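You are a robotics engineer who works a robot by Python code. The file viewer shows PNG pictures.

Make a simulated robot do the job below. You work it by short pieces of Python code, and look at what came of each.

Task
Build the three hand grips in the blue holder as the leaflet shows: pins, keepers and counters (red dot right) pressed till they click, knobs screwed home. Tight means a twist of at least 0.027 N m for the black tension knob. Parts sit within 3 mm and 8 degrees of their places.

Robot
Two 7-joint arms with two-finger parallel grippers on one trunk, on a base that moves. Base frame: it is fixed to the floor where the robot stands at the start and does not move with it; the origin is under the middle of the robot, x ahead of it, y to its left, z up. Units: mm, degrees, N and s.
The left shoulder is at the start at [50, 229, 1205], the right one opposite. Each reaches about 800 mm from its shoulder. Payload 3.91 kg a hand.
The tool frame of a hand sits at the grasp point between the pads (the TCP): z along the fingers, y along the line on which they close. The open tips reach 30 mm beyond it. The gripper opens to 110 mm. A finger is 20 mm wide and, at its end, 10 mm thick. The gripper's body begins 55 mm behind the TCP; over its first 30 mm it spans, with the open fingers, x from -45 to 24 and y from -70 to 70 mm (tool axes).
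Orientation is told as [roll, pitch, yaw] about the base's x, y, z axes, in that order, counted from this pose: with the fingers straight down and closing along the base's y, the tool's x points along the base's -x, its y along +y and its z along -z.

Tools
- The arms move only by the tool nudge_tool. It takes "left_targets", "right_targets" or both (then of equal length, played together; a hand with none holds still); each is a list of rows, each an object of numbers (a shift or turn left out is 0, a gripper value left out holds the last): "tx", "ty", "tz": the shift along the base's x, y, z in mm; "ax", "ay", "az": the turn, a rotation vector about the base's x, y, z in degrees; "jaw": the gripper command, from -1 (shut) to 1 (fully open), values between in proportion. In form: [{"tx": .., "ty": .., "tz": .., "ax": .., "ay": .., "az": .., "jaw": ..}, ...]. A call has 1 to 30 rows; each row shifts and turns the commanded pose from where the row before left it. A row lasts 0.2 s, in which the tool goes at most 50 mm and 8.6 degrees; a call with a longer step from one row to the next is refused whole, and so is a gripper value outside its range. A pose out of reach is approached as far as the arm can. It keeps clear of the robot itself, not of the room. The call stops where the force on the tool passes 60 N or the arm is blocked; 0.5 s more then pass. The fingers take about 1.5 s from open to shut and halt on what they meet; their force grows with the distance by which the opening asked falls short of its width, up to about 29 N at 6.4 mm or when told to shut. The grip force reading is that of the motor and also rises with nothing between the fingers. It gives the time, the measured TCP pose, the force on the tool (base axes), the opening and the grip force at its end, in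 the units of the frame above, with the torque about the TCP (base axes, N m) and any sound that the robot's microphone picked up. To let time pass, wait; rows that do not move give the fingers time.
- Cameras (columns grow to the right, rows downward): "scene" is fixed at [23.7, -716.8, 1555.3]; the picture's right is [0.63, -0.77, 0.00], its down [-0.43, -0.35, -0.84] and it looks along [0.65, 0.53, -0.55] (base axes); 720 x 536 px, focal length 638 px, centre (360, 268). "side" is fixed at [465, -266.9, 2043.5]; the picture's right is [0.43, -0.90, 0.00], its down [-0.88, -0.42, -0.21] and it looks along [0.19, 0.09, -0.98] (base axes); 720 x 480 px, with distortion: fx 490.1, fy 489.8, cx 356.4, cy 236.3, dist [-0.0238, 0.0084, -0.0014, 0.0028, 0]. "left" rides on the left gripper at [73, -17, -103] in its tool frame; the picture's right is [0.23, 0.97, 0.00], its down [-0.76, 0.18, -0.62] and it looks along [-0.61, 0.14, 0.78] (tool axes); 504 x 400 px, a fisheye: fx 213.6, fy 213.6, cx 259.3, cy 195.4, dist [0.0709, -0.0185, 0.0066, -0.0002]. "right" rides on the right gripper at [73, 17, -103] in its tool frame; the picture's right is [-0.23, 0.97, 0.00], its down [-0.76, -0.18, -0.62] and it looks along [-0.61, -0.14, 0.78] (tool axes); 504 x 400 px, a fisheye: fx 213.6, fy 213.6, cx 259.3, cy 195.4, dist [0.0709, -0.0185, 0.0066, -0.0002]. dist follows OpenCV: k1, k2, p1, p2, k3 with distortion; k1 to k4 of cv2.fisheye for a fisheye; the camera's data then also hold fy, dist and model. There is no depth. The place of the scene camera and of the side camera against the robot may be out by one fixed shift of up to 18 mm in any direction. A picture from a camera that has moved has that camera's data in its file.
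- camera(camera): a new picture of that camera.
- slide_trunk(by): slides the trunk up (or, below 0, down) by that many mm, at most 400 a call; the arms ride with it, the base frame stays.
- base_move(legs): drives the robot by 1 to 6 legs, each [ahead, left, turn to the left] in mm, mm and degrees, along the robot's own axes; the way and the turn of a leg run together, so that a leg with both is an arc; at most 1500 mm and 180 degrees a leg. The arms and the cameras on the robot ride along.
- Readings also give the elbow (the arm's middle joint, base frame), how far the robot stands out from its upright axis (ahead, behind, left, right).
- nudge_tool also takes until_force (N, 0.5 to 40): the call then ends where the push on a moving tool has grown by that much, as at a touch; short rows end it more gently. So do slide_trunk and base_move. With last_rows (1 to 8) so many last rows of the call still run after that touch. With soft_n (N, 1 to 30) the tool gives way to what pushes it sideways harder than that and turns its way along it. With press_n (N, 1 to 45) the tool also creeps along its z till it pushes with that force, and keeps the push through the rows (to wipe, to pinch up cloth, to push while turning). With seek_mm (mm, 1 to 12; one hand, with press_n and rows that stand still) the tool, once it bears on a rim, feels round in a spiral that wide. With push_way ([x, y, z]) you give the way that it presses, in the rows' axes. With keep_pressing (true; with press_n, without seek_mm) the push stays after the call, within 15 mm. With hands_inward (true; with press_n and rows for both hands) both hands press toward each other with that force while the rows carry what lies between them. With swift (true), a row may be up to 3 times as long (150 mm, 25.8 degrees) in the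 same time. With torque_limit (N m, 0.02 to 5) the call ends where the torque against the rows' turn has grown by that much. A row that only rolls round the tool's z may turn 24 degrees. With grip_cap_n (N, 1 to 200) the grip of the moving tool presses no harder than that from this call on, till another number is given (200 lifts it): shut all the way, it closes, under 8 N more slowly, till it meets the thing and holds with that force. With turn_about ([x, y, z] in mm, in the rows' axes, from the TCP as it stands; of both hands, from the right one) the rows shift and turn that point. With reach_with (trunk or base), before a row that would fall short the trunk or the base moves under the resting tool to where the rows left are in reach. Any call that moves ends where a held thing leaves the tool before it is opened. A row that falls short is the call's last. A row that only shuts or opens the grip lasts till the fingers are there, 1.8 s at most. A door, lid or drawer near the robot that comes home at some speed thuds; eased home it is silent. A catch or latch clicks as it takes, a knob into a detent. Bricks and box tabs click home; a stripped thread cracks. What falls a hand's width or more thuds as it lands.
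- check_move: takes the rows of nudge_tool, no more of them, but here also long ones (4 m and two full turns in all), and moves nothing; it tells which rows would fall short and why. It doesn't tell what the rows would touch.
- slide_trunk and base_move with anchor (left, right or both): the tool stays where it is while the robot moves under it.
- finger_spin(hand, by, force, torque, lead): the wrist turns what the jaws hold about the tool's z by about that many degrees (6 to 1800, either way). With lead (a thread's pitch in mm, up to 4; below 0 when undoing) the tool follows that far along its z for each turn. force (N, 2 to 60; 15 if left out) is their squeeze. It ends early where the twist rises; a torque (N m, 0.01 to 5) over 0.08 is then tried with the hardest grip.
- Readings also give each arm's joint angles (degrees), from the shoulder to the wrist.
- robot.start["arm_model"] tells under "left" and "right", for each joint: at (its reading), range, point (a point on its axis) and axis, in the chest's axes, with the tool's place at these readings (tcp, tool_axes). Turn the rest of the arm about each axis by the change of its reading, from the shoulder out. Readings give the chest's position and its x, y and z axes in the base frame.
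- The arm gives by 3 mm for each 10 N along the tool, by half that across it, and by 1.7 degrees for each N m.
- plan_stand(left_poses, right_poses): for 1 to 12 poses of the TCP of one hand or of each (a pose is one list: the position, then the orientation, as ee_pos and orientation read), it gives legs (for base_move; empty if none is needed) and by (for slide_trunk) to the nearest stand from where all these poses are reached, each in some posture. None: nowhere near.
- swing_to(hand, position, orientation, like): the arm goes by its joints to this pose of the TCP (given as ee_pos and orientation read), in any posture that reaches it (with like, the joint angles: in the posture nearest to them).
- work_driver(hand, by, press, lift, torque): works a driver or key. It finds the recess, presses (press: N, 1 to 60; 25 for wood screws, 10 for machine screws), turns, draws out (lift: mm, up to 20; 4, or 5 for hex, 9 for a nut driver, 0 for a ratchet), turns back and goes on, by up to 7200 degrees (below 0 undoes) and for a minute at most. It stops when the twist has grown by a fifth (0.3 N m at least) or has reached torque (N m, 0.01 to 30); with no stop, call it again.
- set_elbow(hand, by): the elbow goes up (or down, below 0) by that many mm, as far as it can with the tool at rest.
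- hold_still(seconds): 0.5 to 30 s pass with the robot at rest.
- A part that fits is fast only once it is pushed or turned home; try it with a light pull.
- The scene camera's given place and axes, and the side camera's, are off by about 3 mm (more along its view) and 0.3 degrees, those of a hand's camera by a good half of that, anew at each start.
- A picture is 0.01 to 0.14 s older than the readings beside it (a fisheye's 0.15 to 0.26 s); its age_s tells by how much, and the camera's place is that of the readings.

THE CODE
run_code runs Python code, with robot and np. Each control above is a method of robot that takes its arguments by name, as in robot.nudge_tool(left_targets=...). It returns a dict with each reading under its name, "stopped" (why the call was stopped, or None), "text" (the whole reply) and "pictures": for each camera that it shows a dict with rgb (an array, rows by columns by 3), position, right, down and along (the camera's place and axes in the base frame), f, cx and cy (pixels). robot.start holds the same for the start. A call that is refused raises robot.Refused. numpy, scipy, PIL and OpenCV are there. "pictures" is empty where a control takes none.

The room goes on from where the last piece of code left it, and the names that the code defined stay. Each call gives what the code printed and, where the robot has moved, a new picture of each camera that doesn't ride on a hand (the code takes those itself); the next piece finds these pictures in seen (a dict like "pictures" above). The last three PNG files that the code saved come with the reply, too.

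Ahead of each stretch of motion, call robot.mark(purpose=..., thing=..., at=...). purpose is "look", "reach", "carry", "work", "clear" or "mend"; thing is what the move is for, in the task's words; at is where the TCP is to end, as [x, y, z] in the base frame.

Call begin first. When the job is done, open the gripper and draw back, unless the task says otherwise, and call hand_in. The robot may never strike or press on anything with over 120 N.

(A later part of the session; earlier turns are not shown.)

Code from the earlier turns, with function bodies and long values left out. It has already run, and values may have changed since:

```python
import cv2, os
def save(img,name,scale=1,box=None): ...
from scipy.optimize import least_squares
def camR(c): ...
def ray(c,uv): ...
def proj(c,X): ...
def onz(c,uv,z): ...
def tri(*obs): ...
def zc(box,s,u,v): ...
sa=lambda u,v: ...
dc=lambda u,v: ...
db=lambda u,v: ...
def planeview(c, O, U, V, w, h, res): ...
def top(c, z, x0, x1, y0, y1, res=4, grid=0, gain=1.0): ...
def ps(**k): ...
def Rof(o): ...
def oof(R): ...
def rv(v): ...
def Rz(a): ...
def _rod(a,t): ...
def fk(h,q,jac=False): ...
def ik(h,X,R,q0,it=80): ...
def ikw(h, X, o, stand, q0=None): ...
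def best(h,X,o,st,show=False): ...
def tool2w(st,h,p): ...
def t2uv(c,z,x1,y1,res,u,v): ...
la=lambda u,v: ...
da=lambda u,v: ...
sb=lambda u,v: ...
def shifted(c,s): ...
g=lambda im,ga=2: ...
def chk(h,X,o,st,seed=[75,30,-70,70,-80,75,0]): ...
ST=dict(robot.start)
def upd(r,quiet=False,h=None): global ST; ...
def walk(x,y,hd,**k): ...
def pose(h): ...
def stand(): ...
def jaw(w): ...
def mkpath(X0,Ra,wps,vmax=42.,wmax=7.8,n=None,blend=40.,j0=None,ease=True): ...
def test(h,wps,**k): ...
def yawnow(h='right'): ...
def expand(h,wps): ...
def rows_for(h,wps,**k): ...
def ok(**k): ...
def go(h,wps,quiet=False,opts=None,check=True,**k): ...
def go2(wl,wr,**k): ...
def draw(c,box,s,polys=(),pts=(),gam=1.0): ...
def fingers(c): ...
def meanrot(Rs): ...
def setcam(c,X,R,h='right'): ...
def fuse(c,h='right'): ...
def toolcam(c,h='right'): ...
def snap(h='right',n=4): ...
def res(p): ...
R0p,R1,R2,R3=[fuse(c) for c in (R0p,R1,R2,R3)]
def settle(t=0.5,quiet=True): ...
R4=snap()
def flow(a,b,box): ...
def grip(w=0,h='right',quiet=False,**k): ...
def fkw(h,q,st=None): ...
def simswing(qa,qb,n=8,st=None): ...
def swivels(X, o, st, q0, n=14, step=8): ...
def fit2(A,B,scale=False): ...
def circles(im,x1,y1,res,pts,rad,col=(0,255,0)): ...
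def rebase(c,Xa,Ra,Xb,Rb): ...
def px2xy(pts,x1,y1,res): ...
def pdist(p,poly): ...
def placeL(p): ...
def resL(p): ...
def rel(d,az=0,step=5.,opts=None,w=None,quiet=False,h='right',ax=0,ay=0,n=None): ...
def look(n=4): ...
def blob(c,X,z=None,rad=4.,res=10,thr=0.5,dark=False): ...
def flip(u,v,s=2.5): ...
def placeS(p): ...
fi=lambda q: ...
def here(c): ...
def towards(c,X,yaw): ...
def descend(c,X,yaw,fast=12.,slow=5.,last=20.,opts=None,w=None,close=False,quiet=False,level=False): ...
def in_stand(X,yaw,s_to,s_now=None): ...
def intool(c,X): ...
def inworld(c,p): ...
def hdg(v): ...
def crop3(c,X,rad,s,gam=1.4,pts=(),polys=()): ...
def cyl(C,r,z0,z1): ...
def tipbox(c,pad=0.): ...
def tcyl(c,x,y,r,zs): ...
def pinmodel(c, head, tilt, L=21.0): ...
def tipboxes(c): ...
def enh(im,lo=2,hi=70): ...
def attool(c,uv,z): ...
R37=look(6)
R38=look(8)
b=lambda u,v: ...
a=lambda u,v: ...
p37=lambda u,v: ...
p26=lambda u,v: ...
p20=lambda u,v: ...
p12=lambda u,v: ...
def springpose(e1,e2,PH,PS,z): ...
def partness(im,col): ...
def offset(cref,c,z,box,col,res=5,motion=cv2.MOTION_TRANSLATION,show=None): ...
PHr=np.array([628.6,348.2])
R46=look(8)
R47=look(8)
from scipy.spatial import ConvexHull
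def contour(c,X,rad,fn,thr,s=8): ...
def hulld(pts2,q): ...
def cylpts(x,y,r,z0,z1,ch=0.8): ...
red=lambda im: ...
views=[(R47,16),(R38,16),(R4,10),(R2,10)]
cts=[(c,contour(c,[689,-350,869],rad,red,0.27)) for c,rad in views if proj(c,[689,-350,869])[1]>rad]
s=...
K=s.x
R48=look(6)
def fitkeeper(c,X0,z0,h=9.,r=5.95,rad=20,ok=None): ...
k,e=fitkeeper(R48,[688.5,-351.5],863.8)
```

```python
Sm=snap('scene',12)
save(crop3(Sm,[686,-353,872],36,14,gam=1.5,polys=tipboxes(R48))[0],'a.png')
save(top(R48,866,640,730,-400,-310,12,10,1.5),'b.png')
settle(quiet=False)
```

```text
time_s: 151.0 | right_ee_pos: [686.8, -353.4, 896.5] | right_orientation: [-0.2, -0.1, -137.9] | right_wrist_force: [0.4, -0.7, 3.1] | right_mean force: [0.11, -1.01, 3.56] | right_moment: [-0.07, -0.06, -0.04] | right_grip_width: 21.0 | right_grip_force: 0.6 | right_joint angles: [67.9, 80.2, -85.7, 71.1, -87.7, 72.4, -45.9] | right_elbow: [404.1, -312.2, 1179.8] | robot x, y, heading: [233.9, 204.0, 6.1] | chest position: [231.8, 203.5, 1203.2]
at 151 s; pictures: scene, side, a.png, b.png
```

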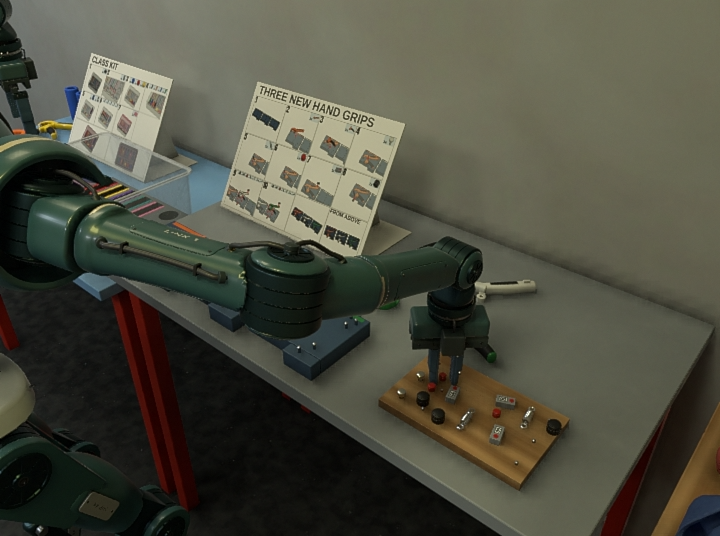

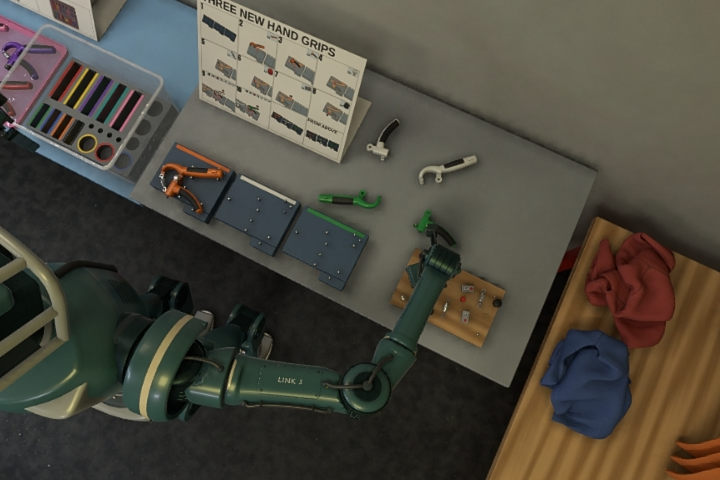

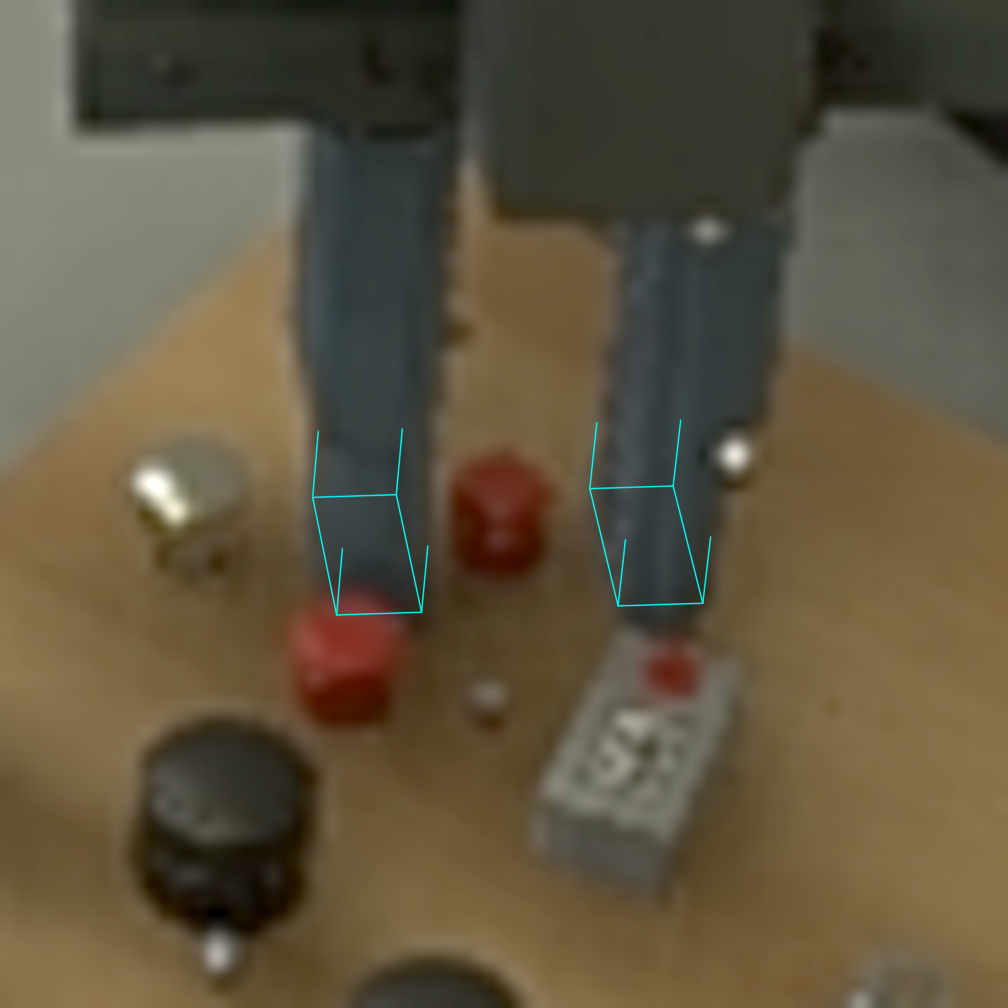

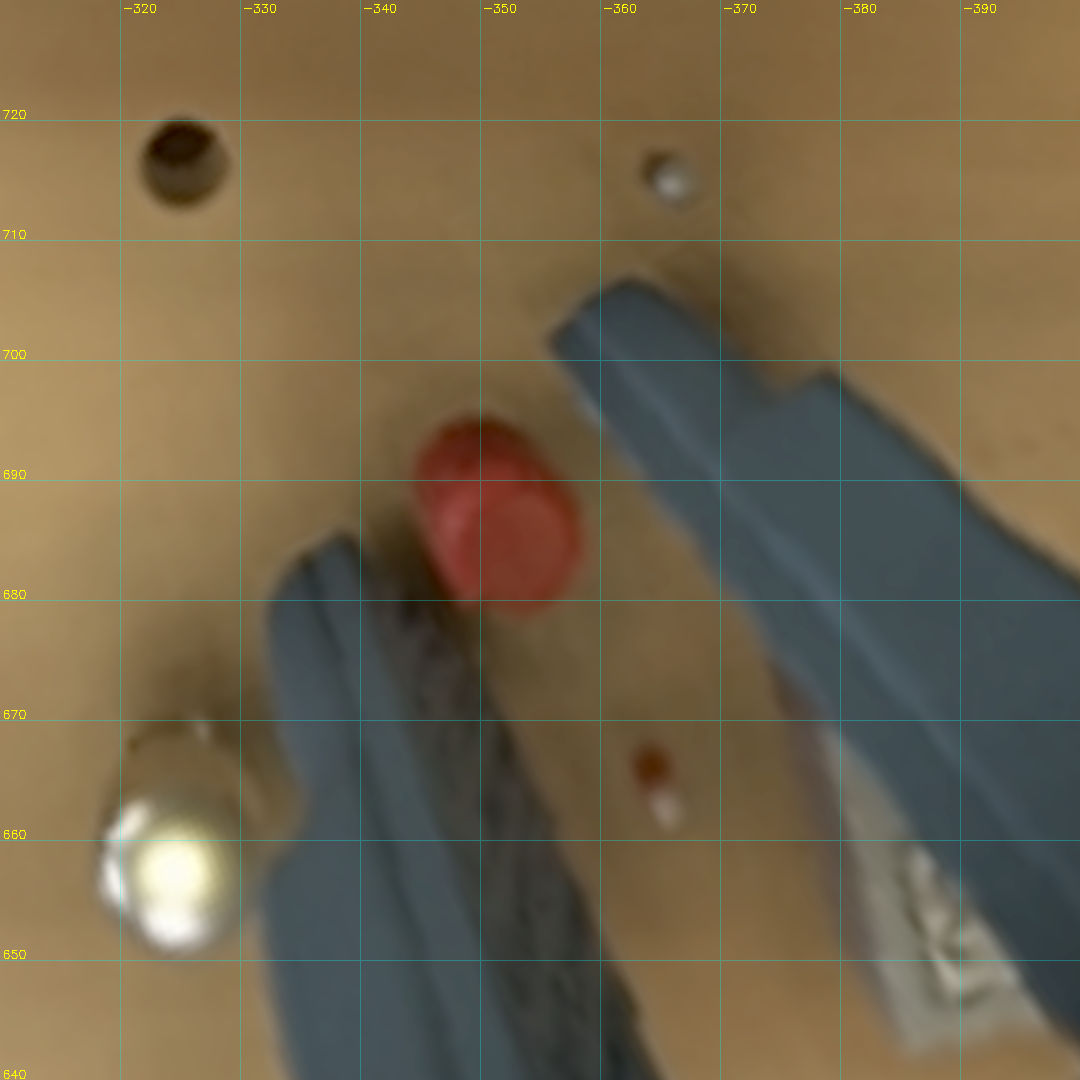

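```python
import inspect
print(pose('right'))
```

```text
(array([ 686.8, -353.4,  896.5]), array([[ 0.74,  0.67, -0.  ],
       [ 0.67, -0.74,  0.  ],
       [-0.  , -0.  , -1.  ]]))
at 151 s; pictures: none, as the robot has not moved
```

```python
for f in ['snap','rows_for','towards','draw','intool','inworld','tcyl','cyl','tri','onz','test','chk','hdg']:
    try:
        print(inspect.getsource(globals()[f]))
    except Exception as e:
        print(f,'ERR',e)
c=snap(n=4); save(c['rgb'],'a.png',2)
s=robot.camera(camera='scene')['pictures']['scene']; save(s['rgb'],'b.png',1.5)
print({k:v for k,v in ST.items() if k!='text'})
```

```text
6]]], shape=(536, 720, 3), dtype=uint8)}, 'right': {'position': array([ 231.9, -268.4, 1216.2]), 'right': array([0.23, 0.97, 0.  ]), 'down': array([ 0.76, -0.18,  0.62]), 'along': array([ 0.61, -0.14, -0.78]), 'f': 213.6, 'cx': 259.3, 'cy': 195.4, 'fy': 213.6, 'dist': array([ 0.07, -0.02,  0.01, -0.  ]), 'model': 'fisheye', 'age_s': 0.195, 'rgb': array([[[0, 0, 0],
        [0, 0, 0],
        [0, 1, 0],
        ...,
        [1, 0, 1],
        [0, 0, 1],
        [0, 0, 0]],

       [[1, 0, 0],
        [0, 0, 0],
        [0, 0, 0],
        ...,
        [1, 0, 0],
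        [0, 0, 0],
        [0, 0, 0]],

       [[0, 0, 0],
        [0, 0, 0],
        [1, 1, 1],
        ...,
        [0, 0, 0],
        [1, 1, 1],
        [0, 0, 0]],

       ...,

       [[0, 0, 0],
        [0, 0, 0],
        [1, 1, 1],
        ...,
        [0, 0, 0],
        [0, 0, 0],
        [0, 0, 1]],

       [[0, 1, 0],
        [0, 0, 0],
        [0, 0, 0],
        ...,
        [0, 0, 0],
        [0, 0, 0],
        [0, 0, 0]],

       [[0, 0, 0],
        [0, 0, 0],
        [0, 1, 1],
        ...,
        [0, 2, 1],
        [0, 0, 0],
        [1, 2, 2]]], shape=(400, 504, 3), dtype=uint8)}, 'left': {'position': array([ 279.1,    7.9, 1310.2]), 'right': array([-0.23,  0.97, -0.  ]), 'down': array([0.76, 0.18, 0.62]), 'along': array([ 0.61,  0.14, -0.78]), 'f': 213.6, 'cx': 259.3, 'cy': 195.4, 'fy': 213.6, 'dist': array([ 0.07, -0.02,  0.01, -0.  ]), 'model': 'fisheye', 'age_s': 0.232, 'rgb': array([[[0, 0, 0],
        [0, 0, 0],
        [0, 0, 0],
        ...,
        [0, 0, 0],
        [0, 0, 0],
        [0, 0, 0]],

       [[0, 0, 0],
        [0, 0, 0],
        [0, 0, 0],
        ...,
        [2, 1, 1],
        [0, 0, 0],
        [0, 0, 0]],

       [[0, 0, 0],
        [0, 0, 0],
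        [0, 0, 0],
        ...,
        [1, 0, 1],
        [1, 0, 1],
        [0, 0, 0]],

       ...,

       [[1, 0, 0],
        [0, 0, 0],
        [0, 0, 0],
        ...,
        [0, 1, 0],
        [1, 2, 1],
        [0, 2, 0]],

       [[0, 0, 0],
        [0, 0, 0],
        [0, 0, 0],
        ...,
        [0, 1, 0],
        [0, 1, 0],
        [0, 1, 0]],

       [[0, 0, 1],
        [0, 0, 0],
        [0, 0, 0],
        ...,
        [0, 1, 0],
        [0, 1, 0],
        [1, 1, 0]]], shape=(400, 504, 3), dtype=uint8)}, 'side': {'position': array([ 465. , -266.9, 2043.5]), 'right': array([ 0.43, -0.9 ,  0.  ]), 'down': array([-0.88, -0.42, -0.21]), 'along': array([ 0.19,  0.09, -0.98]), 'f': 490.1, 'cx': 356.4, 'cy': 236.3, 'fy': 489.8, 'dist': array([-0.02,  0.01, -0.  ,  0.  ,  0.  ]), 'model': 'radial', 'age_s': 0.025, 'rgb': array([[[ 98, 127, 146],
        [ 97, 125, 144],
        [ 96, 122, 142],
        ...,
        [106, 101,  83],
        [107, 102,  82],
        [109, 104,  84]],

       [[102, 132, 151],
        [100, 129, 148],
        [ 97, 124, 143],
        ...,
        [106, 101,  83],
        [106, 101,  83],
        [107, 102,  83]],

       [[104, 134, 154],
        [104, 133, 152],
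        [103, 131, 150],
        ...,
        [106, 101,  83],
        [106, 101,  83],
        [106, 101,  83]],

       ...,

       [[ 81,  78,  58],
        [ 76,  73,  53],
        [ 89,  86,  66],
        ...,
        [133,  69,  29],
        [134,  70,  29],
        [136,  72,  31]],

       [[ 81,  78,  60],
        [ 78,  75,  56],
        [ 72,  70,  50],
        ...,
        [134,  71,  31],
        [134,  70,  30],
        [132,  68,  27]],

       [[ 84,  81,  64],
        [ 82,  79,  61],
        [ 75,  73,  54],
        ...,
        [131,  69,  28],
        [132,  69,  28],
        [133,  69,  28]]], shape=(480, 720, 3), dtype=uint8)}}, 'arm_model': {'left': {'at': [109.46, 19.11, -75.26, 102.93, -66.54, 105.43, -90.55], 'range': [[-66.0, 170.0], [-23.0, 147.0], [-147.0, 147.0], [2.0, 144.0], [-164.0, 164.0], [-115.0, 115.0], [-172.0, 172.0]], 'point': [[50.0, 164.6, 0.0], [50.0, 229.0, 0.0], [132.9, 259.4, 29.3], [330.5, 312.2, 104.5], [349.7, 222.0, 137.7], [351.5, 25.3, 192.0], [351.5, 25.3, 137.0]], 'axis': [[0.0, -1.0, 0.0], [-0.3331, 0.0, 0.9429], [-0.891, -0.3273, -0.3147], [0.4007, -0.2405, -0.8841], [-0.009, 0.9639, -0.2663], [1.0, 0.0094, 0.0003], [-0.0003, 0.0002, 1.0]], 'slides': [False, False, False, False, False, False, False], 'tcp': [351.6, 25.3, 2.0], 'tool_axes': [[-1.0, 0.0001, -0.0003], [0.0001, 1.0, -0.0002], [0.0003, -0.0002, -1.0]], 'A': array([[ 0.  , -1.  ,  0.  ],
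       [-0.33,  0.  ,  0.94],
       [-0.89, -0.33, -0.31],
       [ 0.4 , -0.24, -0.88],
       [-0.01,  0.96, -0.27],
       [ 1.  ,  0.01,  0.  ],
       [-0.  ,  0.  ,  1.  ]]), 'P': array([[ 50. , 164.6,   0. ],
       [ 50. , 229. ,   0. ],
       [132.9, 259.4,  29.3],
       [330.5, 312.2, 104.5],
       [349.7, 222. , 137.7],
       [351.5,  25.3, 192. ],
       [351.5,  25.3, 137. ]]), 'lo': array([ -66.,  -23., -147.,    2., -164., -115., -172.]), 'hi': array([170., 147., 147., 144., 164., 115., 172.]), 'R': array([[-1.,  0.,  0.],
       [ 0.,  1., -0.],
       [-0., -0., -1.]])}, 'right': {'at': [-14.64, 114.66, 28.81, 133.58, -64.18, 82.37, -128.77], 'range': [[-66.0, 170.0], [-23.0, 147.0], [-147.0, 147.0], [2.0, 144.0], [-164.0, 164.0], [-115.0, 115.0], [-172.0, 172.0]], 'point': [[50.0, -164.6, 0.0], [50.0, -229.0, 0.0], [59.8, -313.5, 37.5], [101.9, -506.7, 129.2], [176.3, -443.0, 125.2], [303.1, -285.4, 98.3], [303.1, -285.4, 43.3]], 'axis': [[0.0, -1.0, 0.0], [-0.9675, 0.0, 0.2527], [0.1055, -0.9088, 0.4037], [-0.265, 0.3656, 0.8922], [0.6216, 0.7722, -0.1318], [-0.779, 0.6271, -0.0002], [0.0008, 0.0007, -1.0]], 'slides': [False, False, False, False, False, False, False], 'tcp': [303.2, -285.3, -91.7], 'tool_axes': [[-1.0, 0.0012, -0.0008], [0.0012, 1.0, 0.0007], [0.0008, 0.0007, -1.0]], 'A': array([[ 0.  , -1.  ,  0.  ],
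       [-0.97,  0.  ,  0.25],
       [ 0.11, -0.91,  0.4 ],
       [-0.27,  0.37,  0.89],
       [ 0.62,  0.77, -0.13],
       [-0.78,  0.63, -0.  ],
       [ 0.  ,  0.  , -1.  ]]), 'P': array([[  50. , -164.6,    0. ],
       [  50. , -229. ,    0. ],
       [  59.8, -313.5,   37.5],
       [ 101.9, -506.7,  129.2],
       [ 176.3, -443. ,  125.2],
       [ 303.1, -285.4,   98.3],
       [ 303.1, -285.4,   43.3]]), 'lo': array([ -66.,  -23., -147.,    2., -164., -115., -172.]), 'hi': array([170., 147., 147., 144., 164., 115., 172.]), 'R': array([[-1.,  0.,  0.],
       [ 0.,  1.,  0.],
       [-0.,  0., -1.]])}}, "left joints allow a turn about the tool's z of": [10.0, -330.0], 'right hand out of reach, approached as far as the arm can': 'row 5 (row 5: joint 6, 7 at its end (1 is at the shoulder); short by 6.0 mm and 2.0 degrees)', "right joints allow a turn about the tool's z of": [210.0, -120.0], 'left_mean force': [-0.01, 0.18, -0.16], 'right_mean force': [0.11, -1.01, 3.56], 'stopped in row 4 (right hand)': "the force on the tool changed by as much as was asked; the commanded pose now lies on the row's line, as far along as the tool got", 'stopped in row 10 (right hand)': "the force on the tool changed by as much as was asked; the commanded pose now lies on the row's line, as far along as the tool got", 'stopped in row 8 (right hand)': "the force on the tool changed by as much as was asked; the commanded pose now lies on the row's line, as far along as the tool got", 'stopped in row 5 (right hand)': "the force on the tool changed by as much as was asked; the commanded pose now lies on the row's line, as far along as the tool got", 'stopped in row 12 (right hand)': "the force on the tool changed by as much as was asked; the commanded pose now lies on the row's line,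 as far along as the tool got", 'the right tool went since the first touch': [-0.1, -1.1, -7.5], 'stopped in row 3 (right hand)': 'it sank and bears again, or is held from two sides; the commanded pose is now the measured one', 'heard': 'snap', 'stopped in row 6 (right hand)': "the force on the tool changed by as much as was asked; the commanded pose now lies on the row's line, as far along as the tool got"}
at 151 s; pictures: a.png, b.png
```

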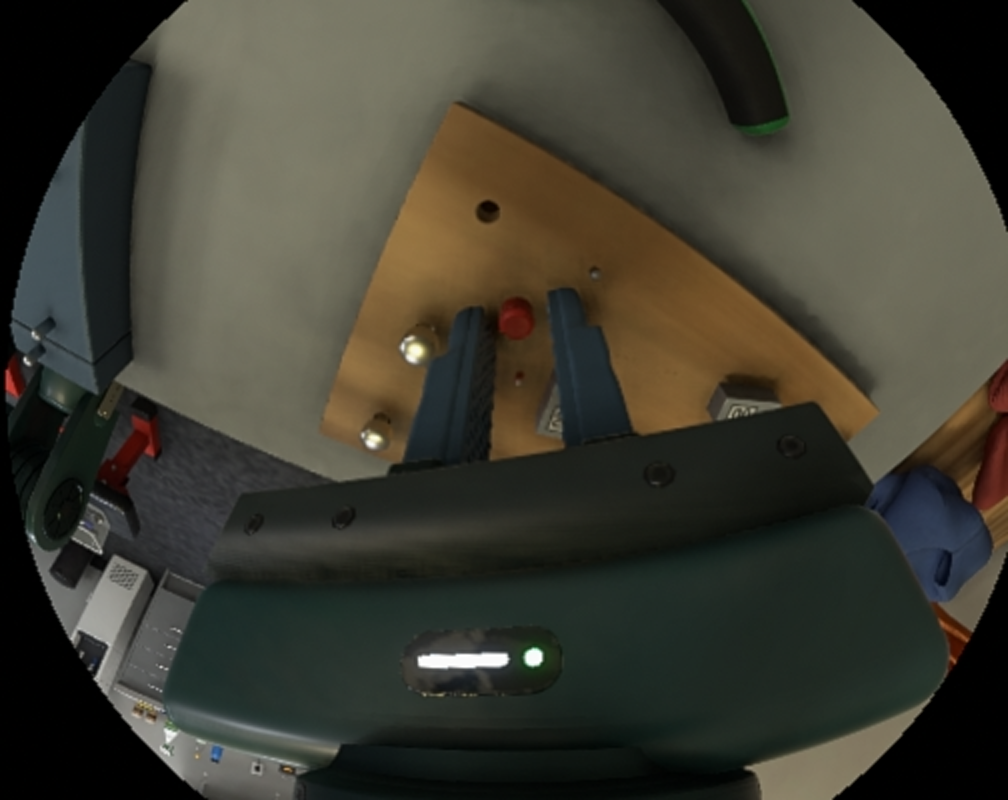

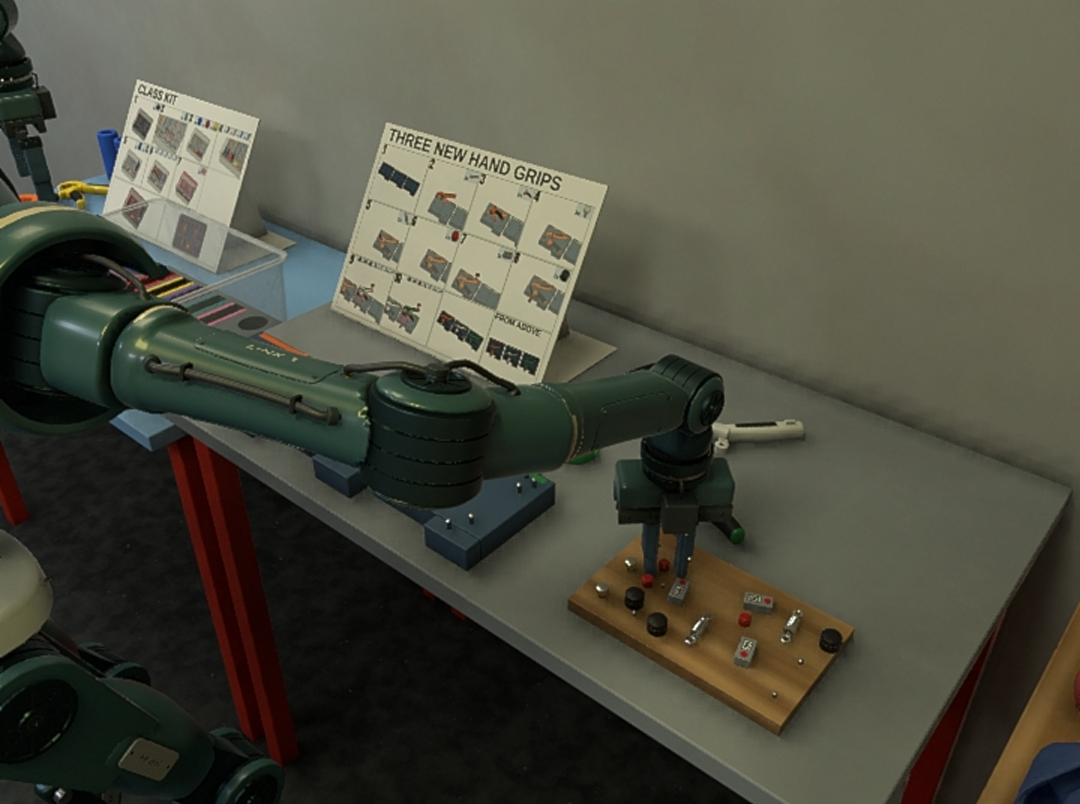

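```python
robot.mark(purpose='reach',thing='keeper',at=[687.5,-352.5,897.5])
r=upd(robot.nudge_tool(right_targets=[{'tx':0.6,'ty':0.6,'tz':1.2},{'tz':0.},{'tz':0.},{'tz':0.}]),h='right')
c=snap(n=4); im,o=crop3(c,[688,-351,868],50,8,polys=tipboxes(c)); save(im,'a.png')
```

```text
time_s: 151.9 | right_ee_pos: [688.1, -353.2, 896.2] | right_orientation: [-0.4, -0.1, -138.0] | right_wrist_force: [-0.7, -0.2, 0.1] | right_mean force: [-0.83, -0.63, 0.69] | right_moment: [0.01, -0.03, 0.0] | right_grip_width: 20.9 | right_grip_force: 0.0 | right_joint angles: [68.0, 80.0, -85.7, 70.9, -87.7, 72.7, -45.9] | right_elbow: [402.8, -314.1, 1176.2] | right joints allow a turn about the tool's z of: [210.0, -120.0] | robot x, y, heading: [233.9, 204.0, 6.1] | chest position: [232.0, 203.3, 1203.1]
at 152 s; pictures: scene, side, a.png
```

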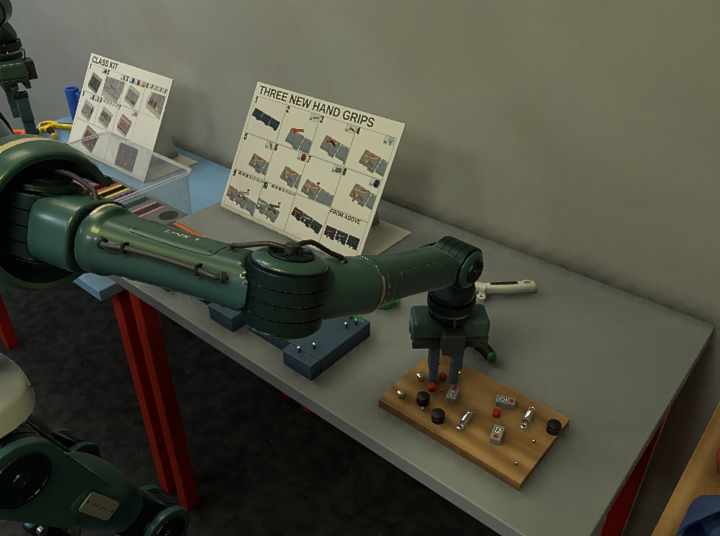

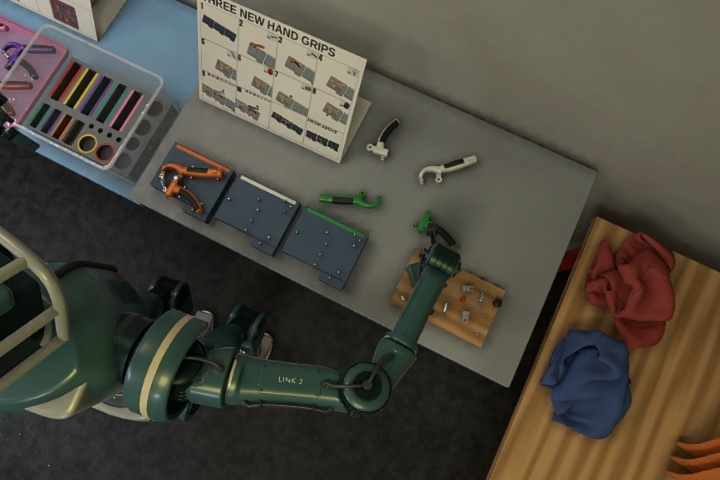

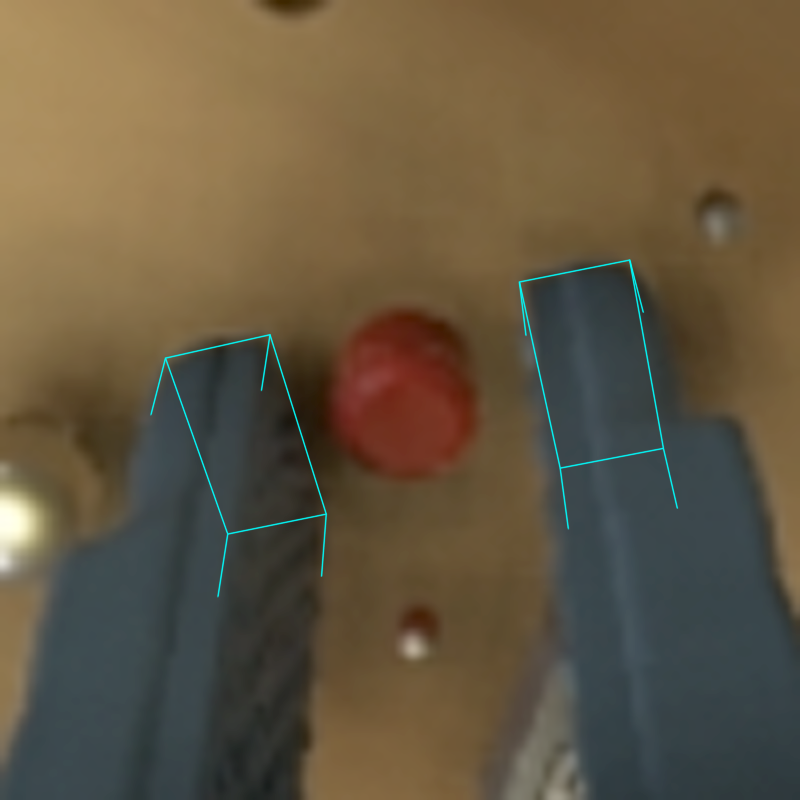

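```python
r=grip(0)
c=snap(n=4); im,o=crop3(c,[688,-351,868],50,8,polys=tipboxes(c)); save(im,'a.png')
print(fitkeeper(c,[688,-351],863.8))
```

```text
time_s: 152.9 | right_ee_pos: [688.2, -352.3, 896.4] | right_orientation: [-0.4, -0.1, -138.0] | right_wrist_force: [0.4, -0.3, -0.1] | right_mean force: [-0.06, -0.12, 0.24] | right_moment: [0.02, 0.01, 0.01] | right_grip_width: 11.1 | right_grip_force: 28.7 | right_joint angles: [68.0, 79.8, -85.6, 70.9, -87.8, 72.7, -45.8] | right_elbow: [404.3, -314.7, 1175.6] | right joints allow a turn about the tool's z of: [210.0, -120.0] | robot x, y, heading: [233.9, 204.0, 6.1] | chest position: [232.1, 203.3, 1203.1]
(array([ 687.98, -351.58]), np.float64(0.2201635256954262))
at 153 s; pictures: scene, side, a.png
```

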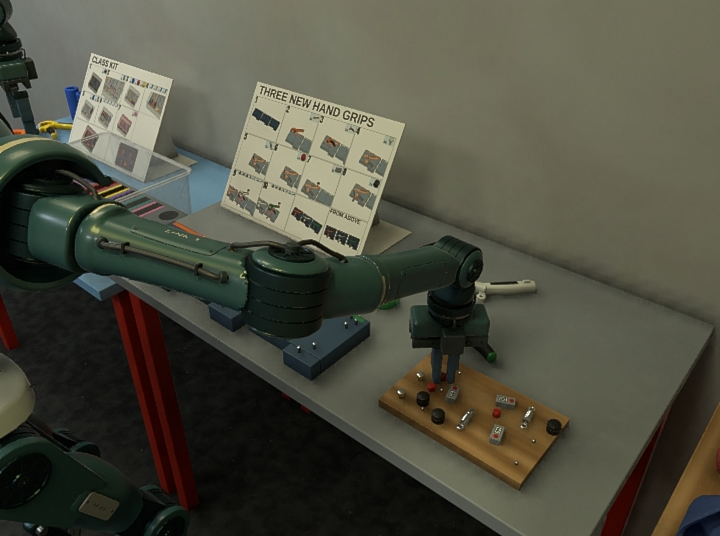

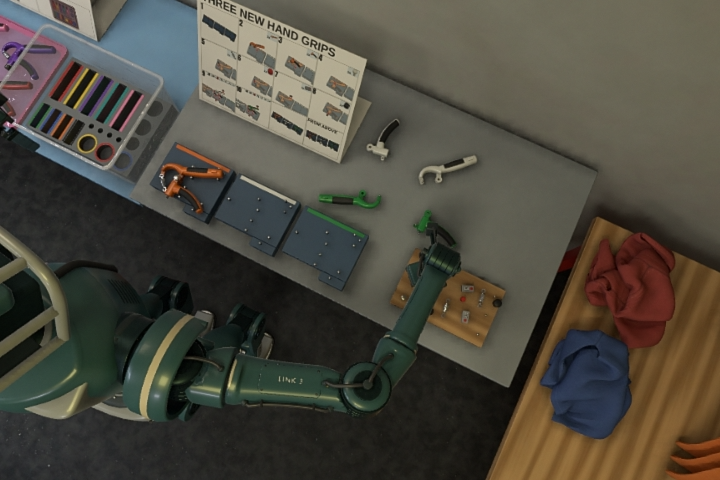

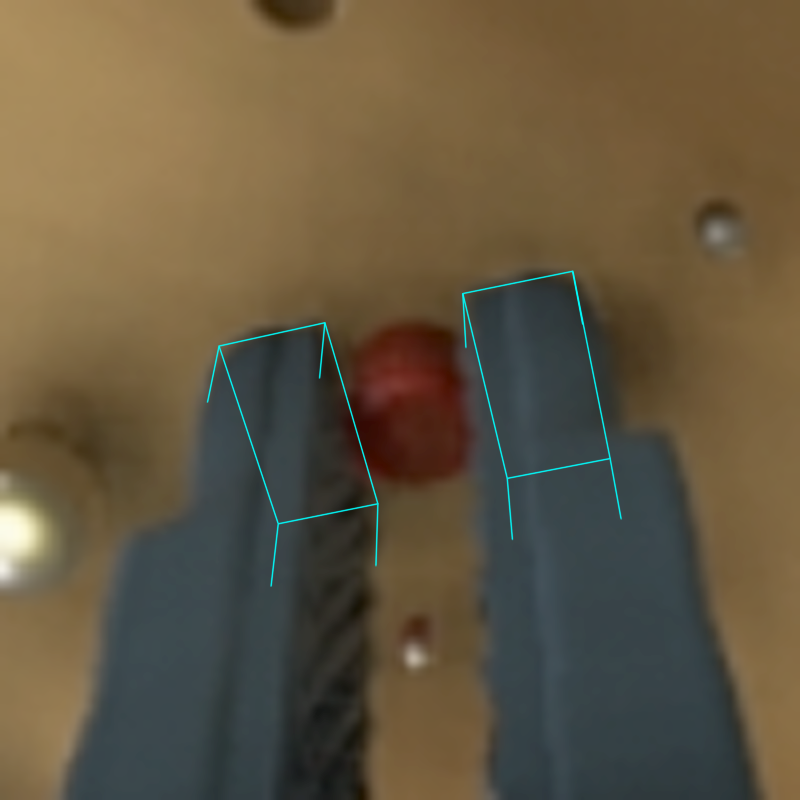

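```python
KT=intool(c,[688.0,-351.6,863.8]); print(KT)
o=[0,0,-138]
PH=np.array([627.8,348.5])
tgt=np.r_[PH,900+7]-Rof(o)@np.array([0.3,0,32.6]); print(tgt)
X,R=pose('right')
robot.mark(purpose='carry',thing='keeper',at=[float(v) for v in tgt])
r=go('right',[(X+[0,0,45],o),([670,-250,980],o),([630,290,980],o),(tgt+[0,0,22],o),(tgt,o)])
c=look(); K1=c
im,o_=crop3(c,np.r_[PH,900],50,8,polys=tipboxes(c)+cyl(PH,2.5,890,900)); save(im,'a.png'); save(c['rgb'],'b.png',2)
```

```text
[ 0.57 -0.41 33.1 ]
[627.58 348.3  939.6 ]
time_s: 157.4 | right_ee_pos: [625.3, 350.3, 939.1] | right_orientation: [0.2, -0.1, -137.9] | right_wrist_force: [-0.4, 0.6, 0.2] | right_moment: [0.02, 0.03, -0.01] | right_grip_width: 11.1 | right_grip_force: 28.6 | right_joint angles: [77.0, -4.1, -87.9, 79.1, -103.3, 90.8, 46.5] | right_elbow: [600.5, 51.5, 1129.7] | right joints allow a turn about the tool's z of: [130.0, -220.0] | robot x, y, heading: [233.9, 203.9, 6.1] | chest position: [233.2, 202.5, 1198.0]
hand [626.39 349.55 938.07] [   0.2    -0.16 -137.88] F [-0.43, 0.04, 0.27]
at 158 s; pictures: scene, side, a.png, b.png
```

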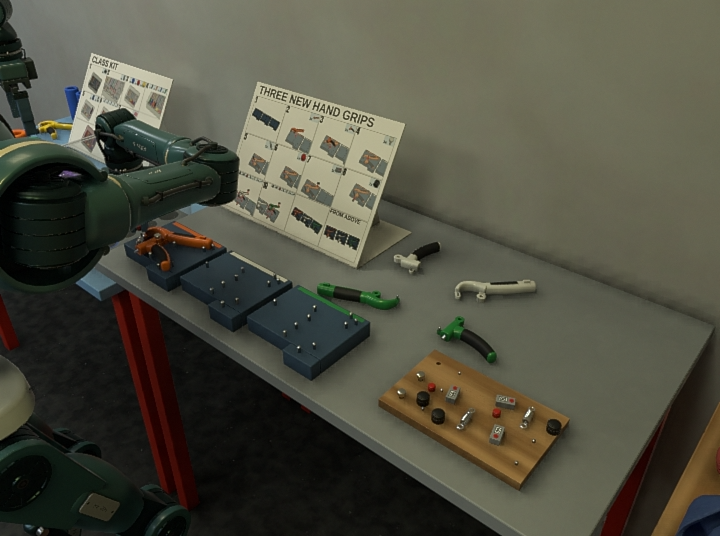

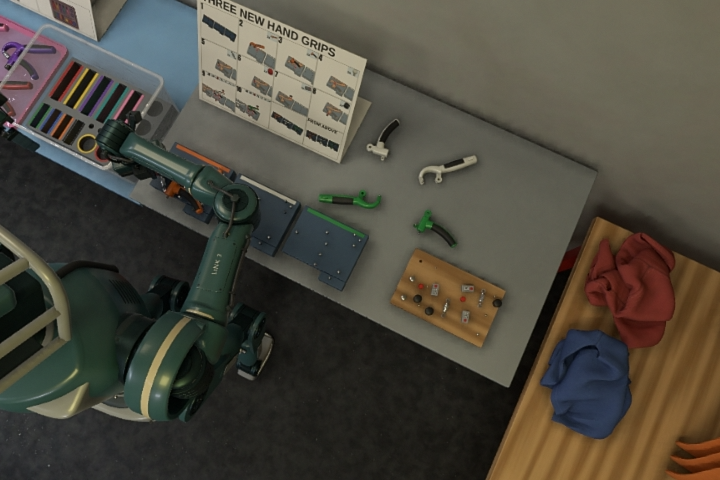

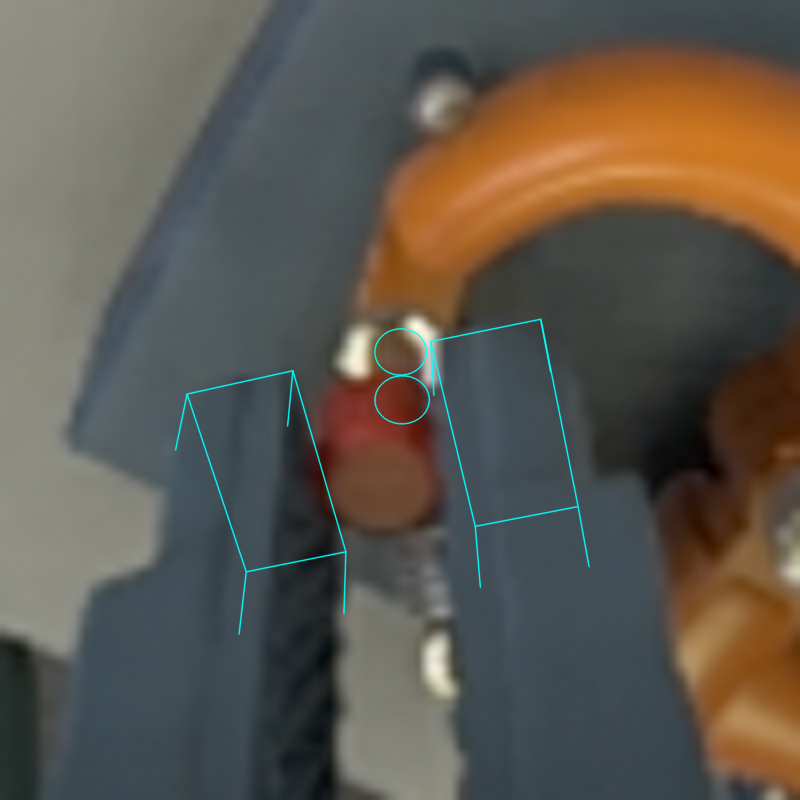

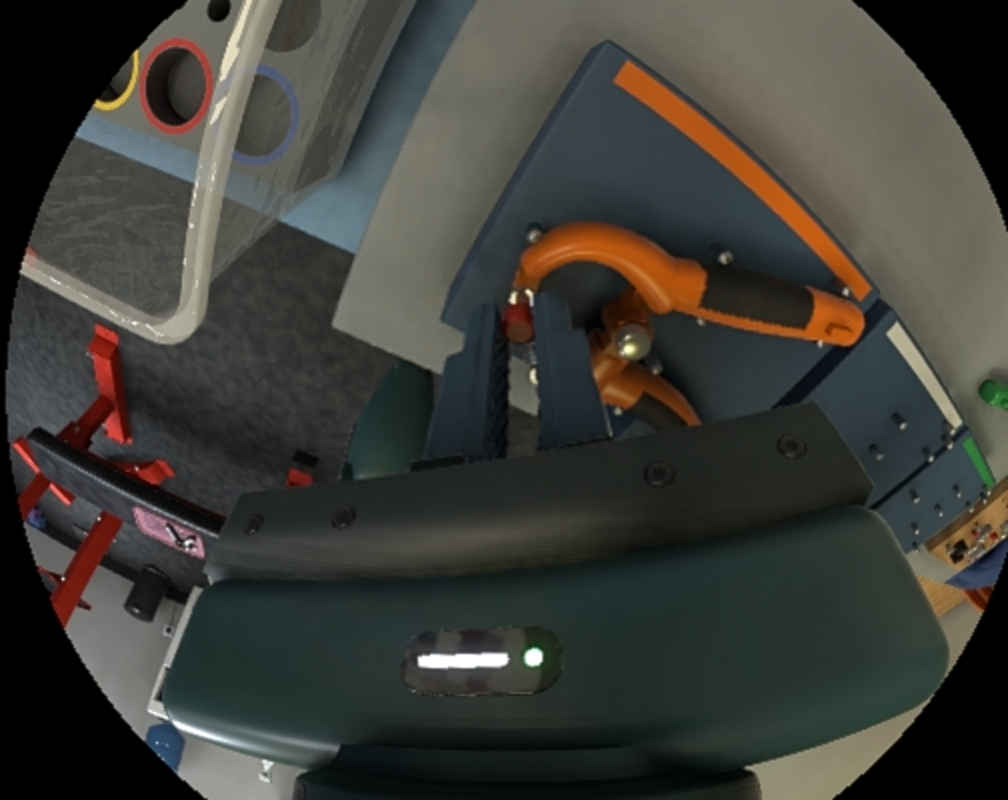

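```python
print(PHr)
for nm,cr in (('R37',R37),('R46',R46)):
    print(nm,cr['X'],oof(cr['R']))
    for z in (890,893):
        print(z,offset(cr,K1,z,(640,690,310,365),'orange',show='o_%s.png'%nm))
print(inworld(K1,KT))
ims=[circles(top(cc,891,605,665,320,380,8,10,1.3),665,380,8,[PH],2.5) for cc in (R37,R46,K1)]
save(np.hstack(ims),'a.png')
# keeper in the tool frame
print('kt',attool(K1,zc(o_,8,383,487),24))
```

```text
[628.6 348.2]
R37 [638.81 305.61 959.5 ] [  0.3   -0.38 -90.72]
890 (array([-2.28,  1.3 ], dtype=float32), 0.97)
893 (array([-1.55,  1.49], dtype=float32), 0.972)
R46 [616.29 337.76 949.62] [   0.17    0.09 -137.88]
890 (array([-0.71,  1.13], dtype=float32), 0.988)
893 (array([-0.45,  1.37], dtype=float32), 0.987)
[626.55 350.09 904.96]
kt [-0.19 -0.34 24.  ]
at 158 s; pictures: o_R37.png, o_R46.png, a.png
```

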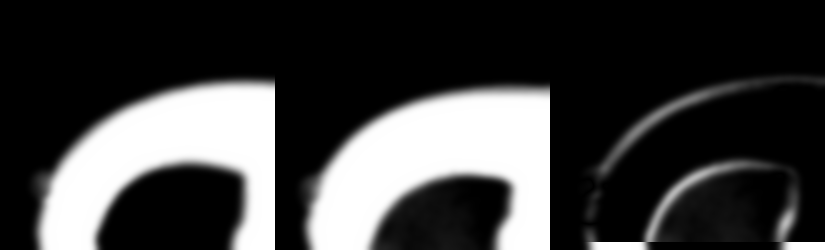

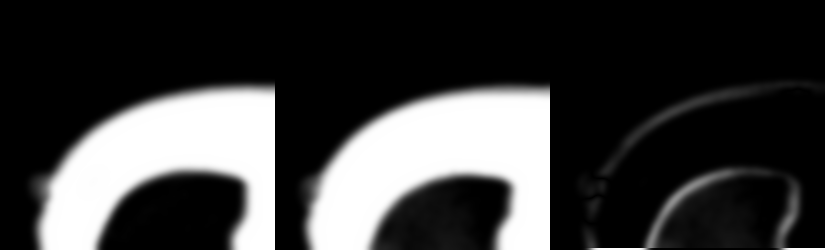

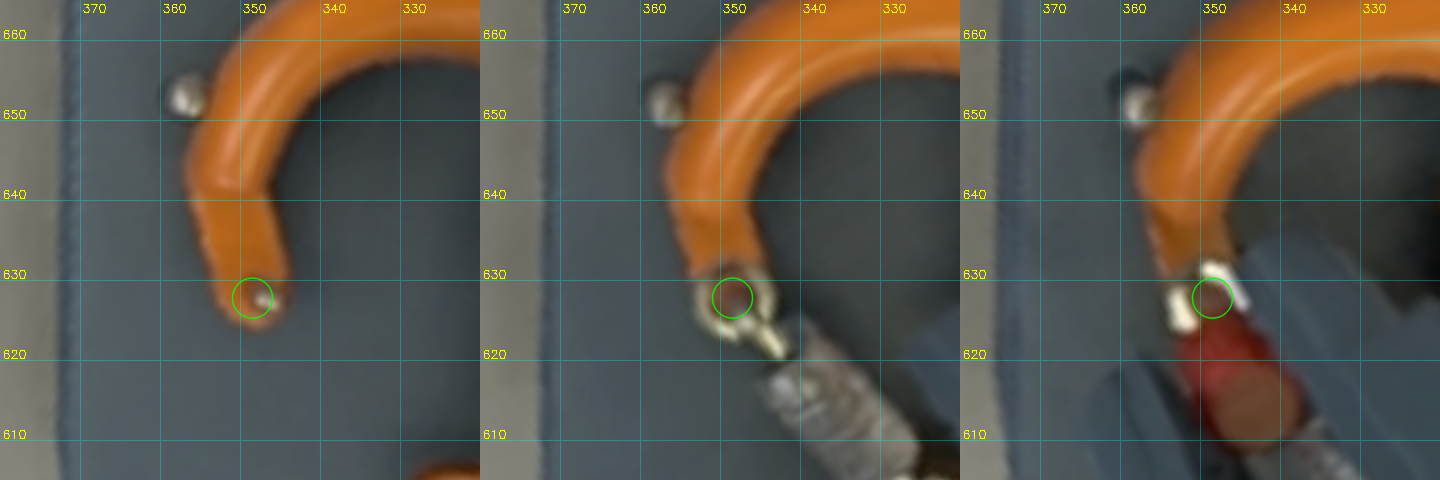

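```python
robot.mark(purpose='work',thing='keeper',at=[627.0,349.2,924.0])
rows=[dict(tx=0.7,ty=-0.3,tz=-1.5)]+[dict(tz=-1.5) for i in range(8)]
r=upd(robot.nudge_tool(right_targets=rows,until_force=4),h='right')
c=look(); K2=c
im,o_=crop3(c,np.r_[PH,900],50,8,polys=tipboxes(c)+cyl([627,349.6],2.5,890,900)); save(im,'a.png')
```

```text
time_s: 160.1 | right_ee_pos: [627.3, 347.1, 925.6] | right_orientation: [0.3, -0.2, -137.9] | right_wrist_force: [-0.3, -0.3, 1.1] | right_moment: [-0.04, 0.02, -0.04] | right_grip_width: 11.1 | right_grip_force: 28.6 | right_joint angles: [76.0, -3.8, -88.8, 78.8, -104.1, 89.6, 46.1] | right_elbow: [599.5, 52.4, 1123.3] | right joints allow a turn about the tool's z of: [130.0, -220.0] | robot x, y, heading: [233.9, 204.0, 6.1] | chest position: [233.1, 202.4, 1197.9]
hand [627.35 347.34 925.79] [   0.23   -0.19 -137.85] F [-0.54, -0.55, 0.1]
at 161 s; pictures: scene, side, a.png
```

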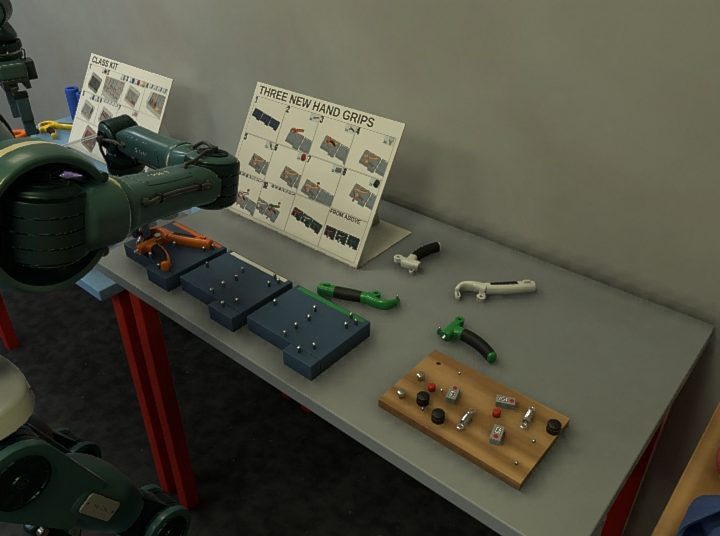

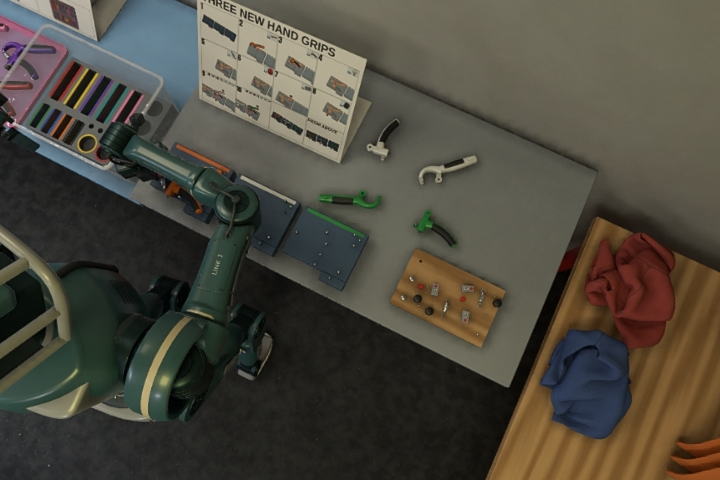

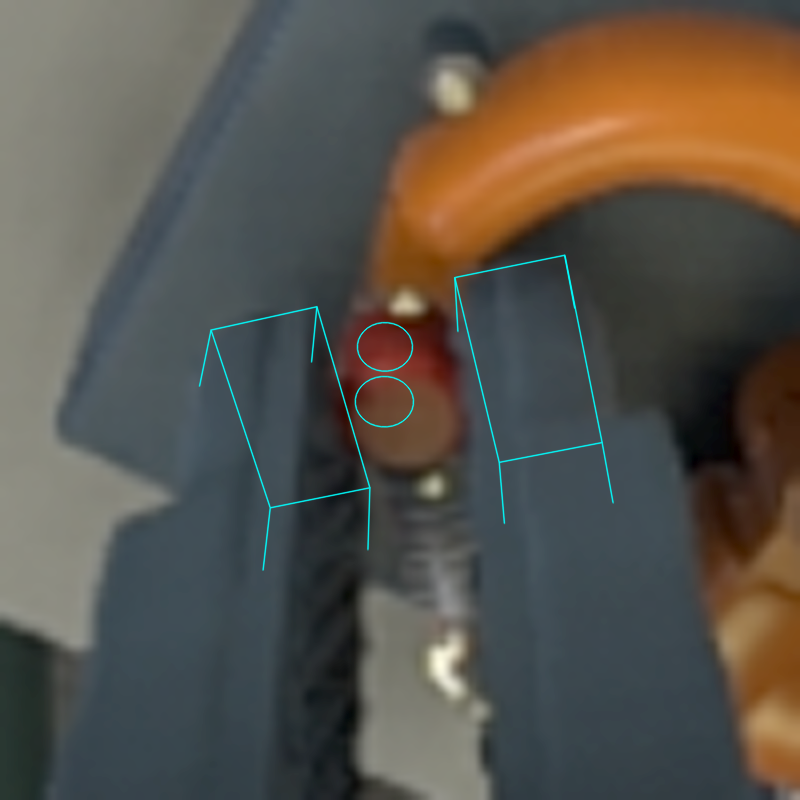

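```python
ST.pop('heard',None)
r=upd(robot.nudge_tool(right_targets=[dict(tz=-1.0) for i in range(10)],until_force=20),h='right')
c=snap(); K3=c
im,o_=crop3(c,np.r_[PH,900],50,8,polys=tipboxes(c)); save(im,'a.png')
```

```text
time_s: 162.8 | right_ee_pos: [627.4, 348.1, 923.5] | right_orientation: [0.2, -0.1, -137.7] | right_wrist_force: [-4.5, 0.8, 12.1] | right_moment: [-0.04, 0.07, 0.02] | right_grip_width: 11.1 | right_grip_force: 29.1 | right_joint angles: [75.6, -3.8, -89.1, 78.5, -104.4, 89.1, 45.8] | right_elbow: [599.9, 49.7, 1124.9] | right joints allow a turn about the tool's z of: [130.0, -220.0] | robot x, y, heading: [233.9, 204.0, 6.1] | chest position: [232.4, 201.8, 1197.9] | heard: snap
at 163 s; pictures: scene, side, a.png
```

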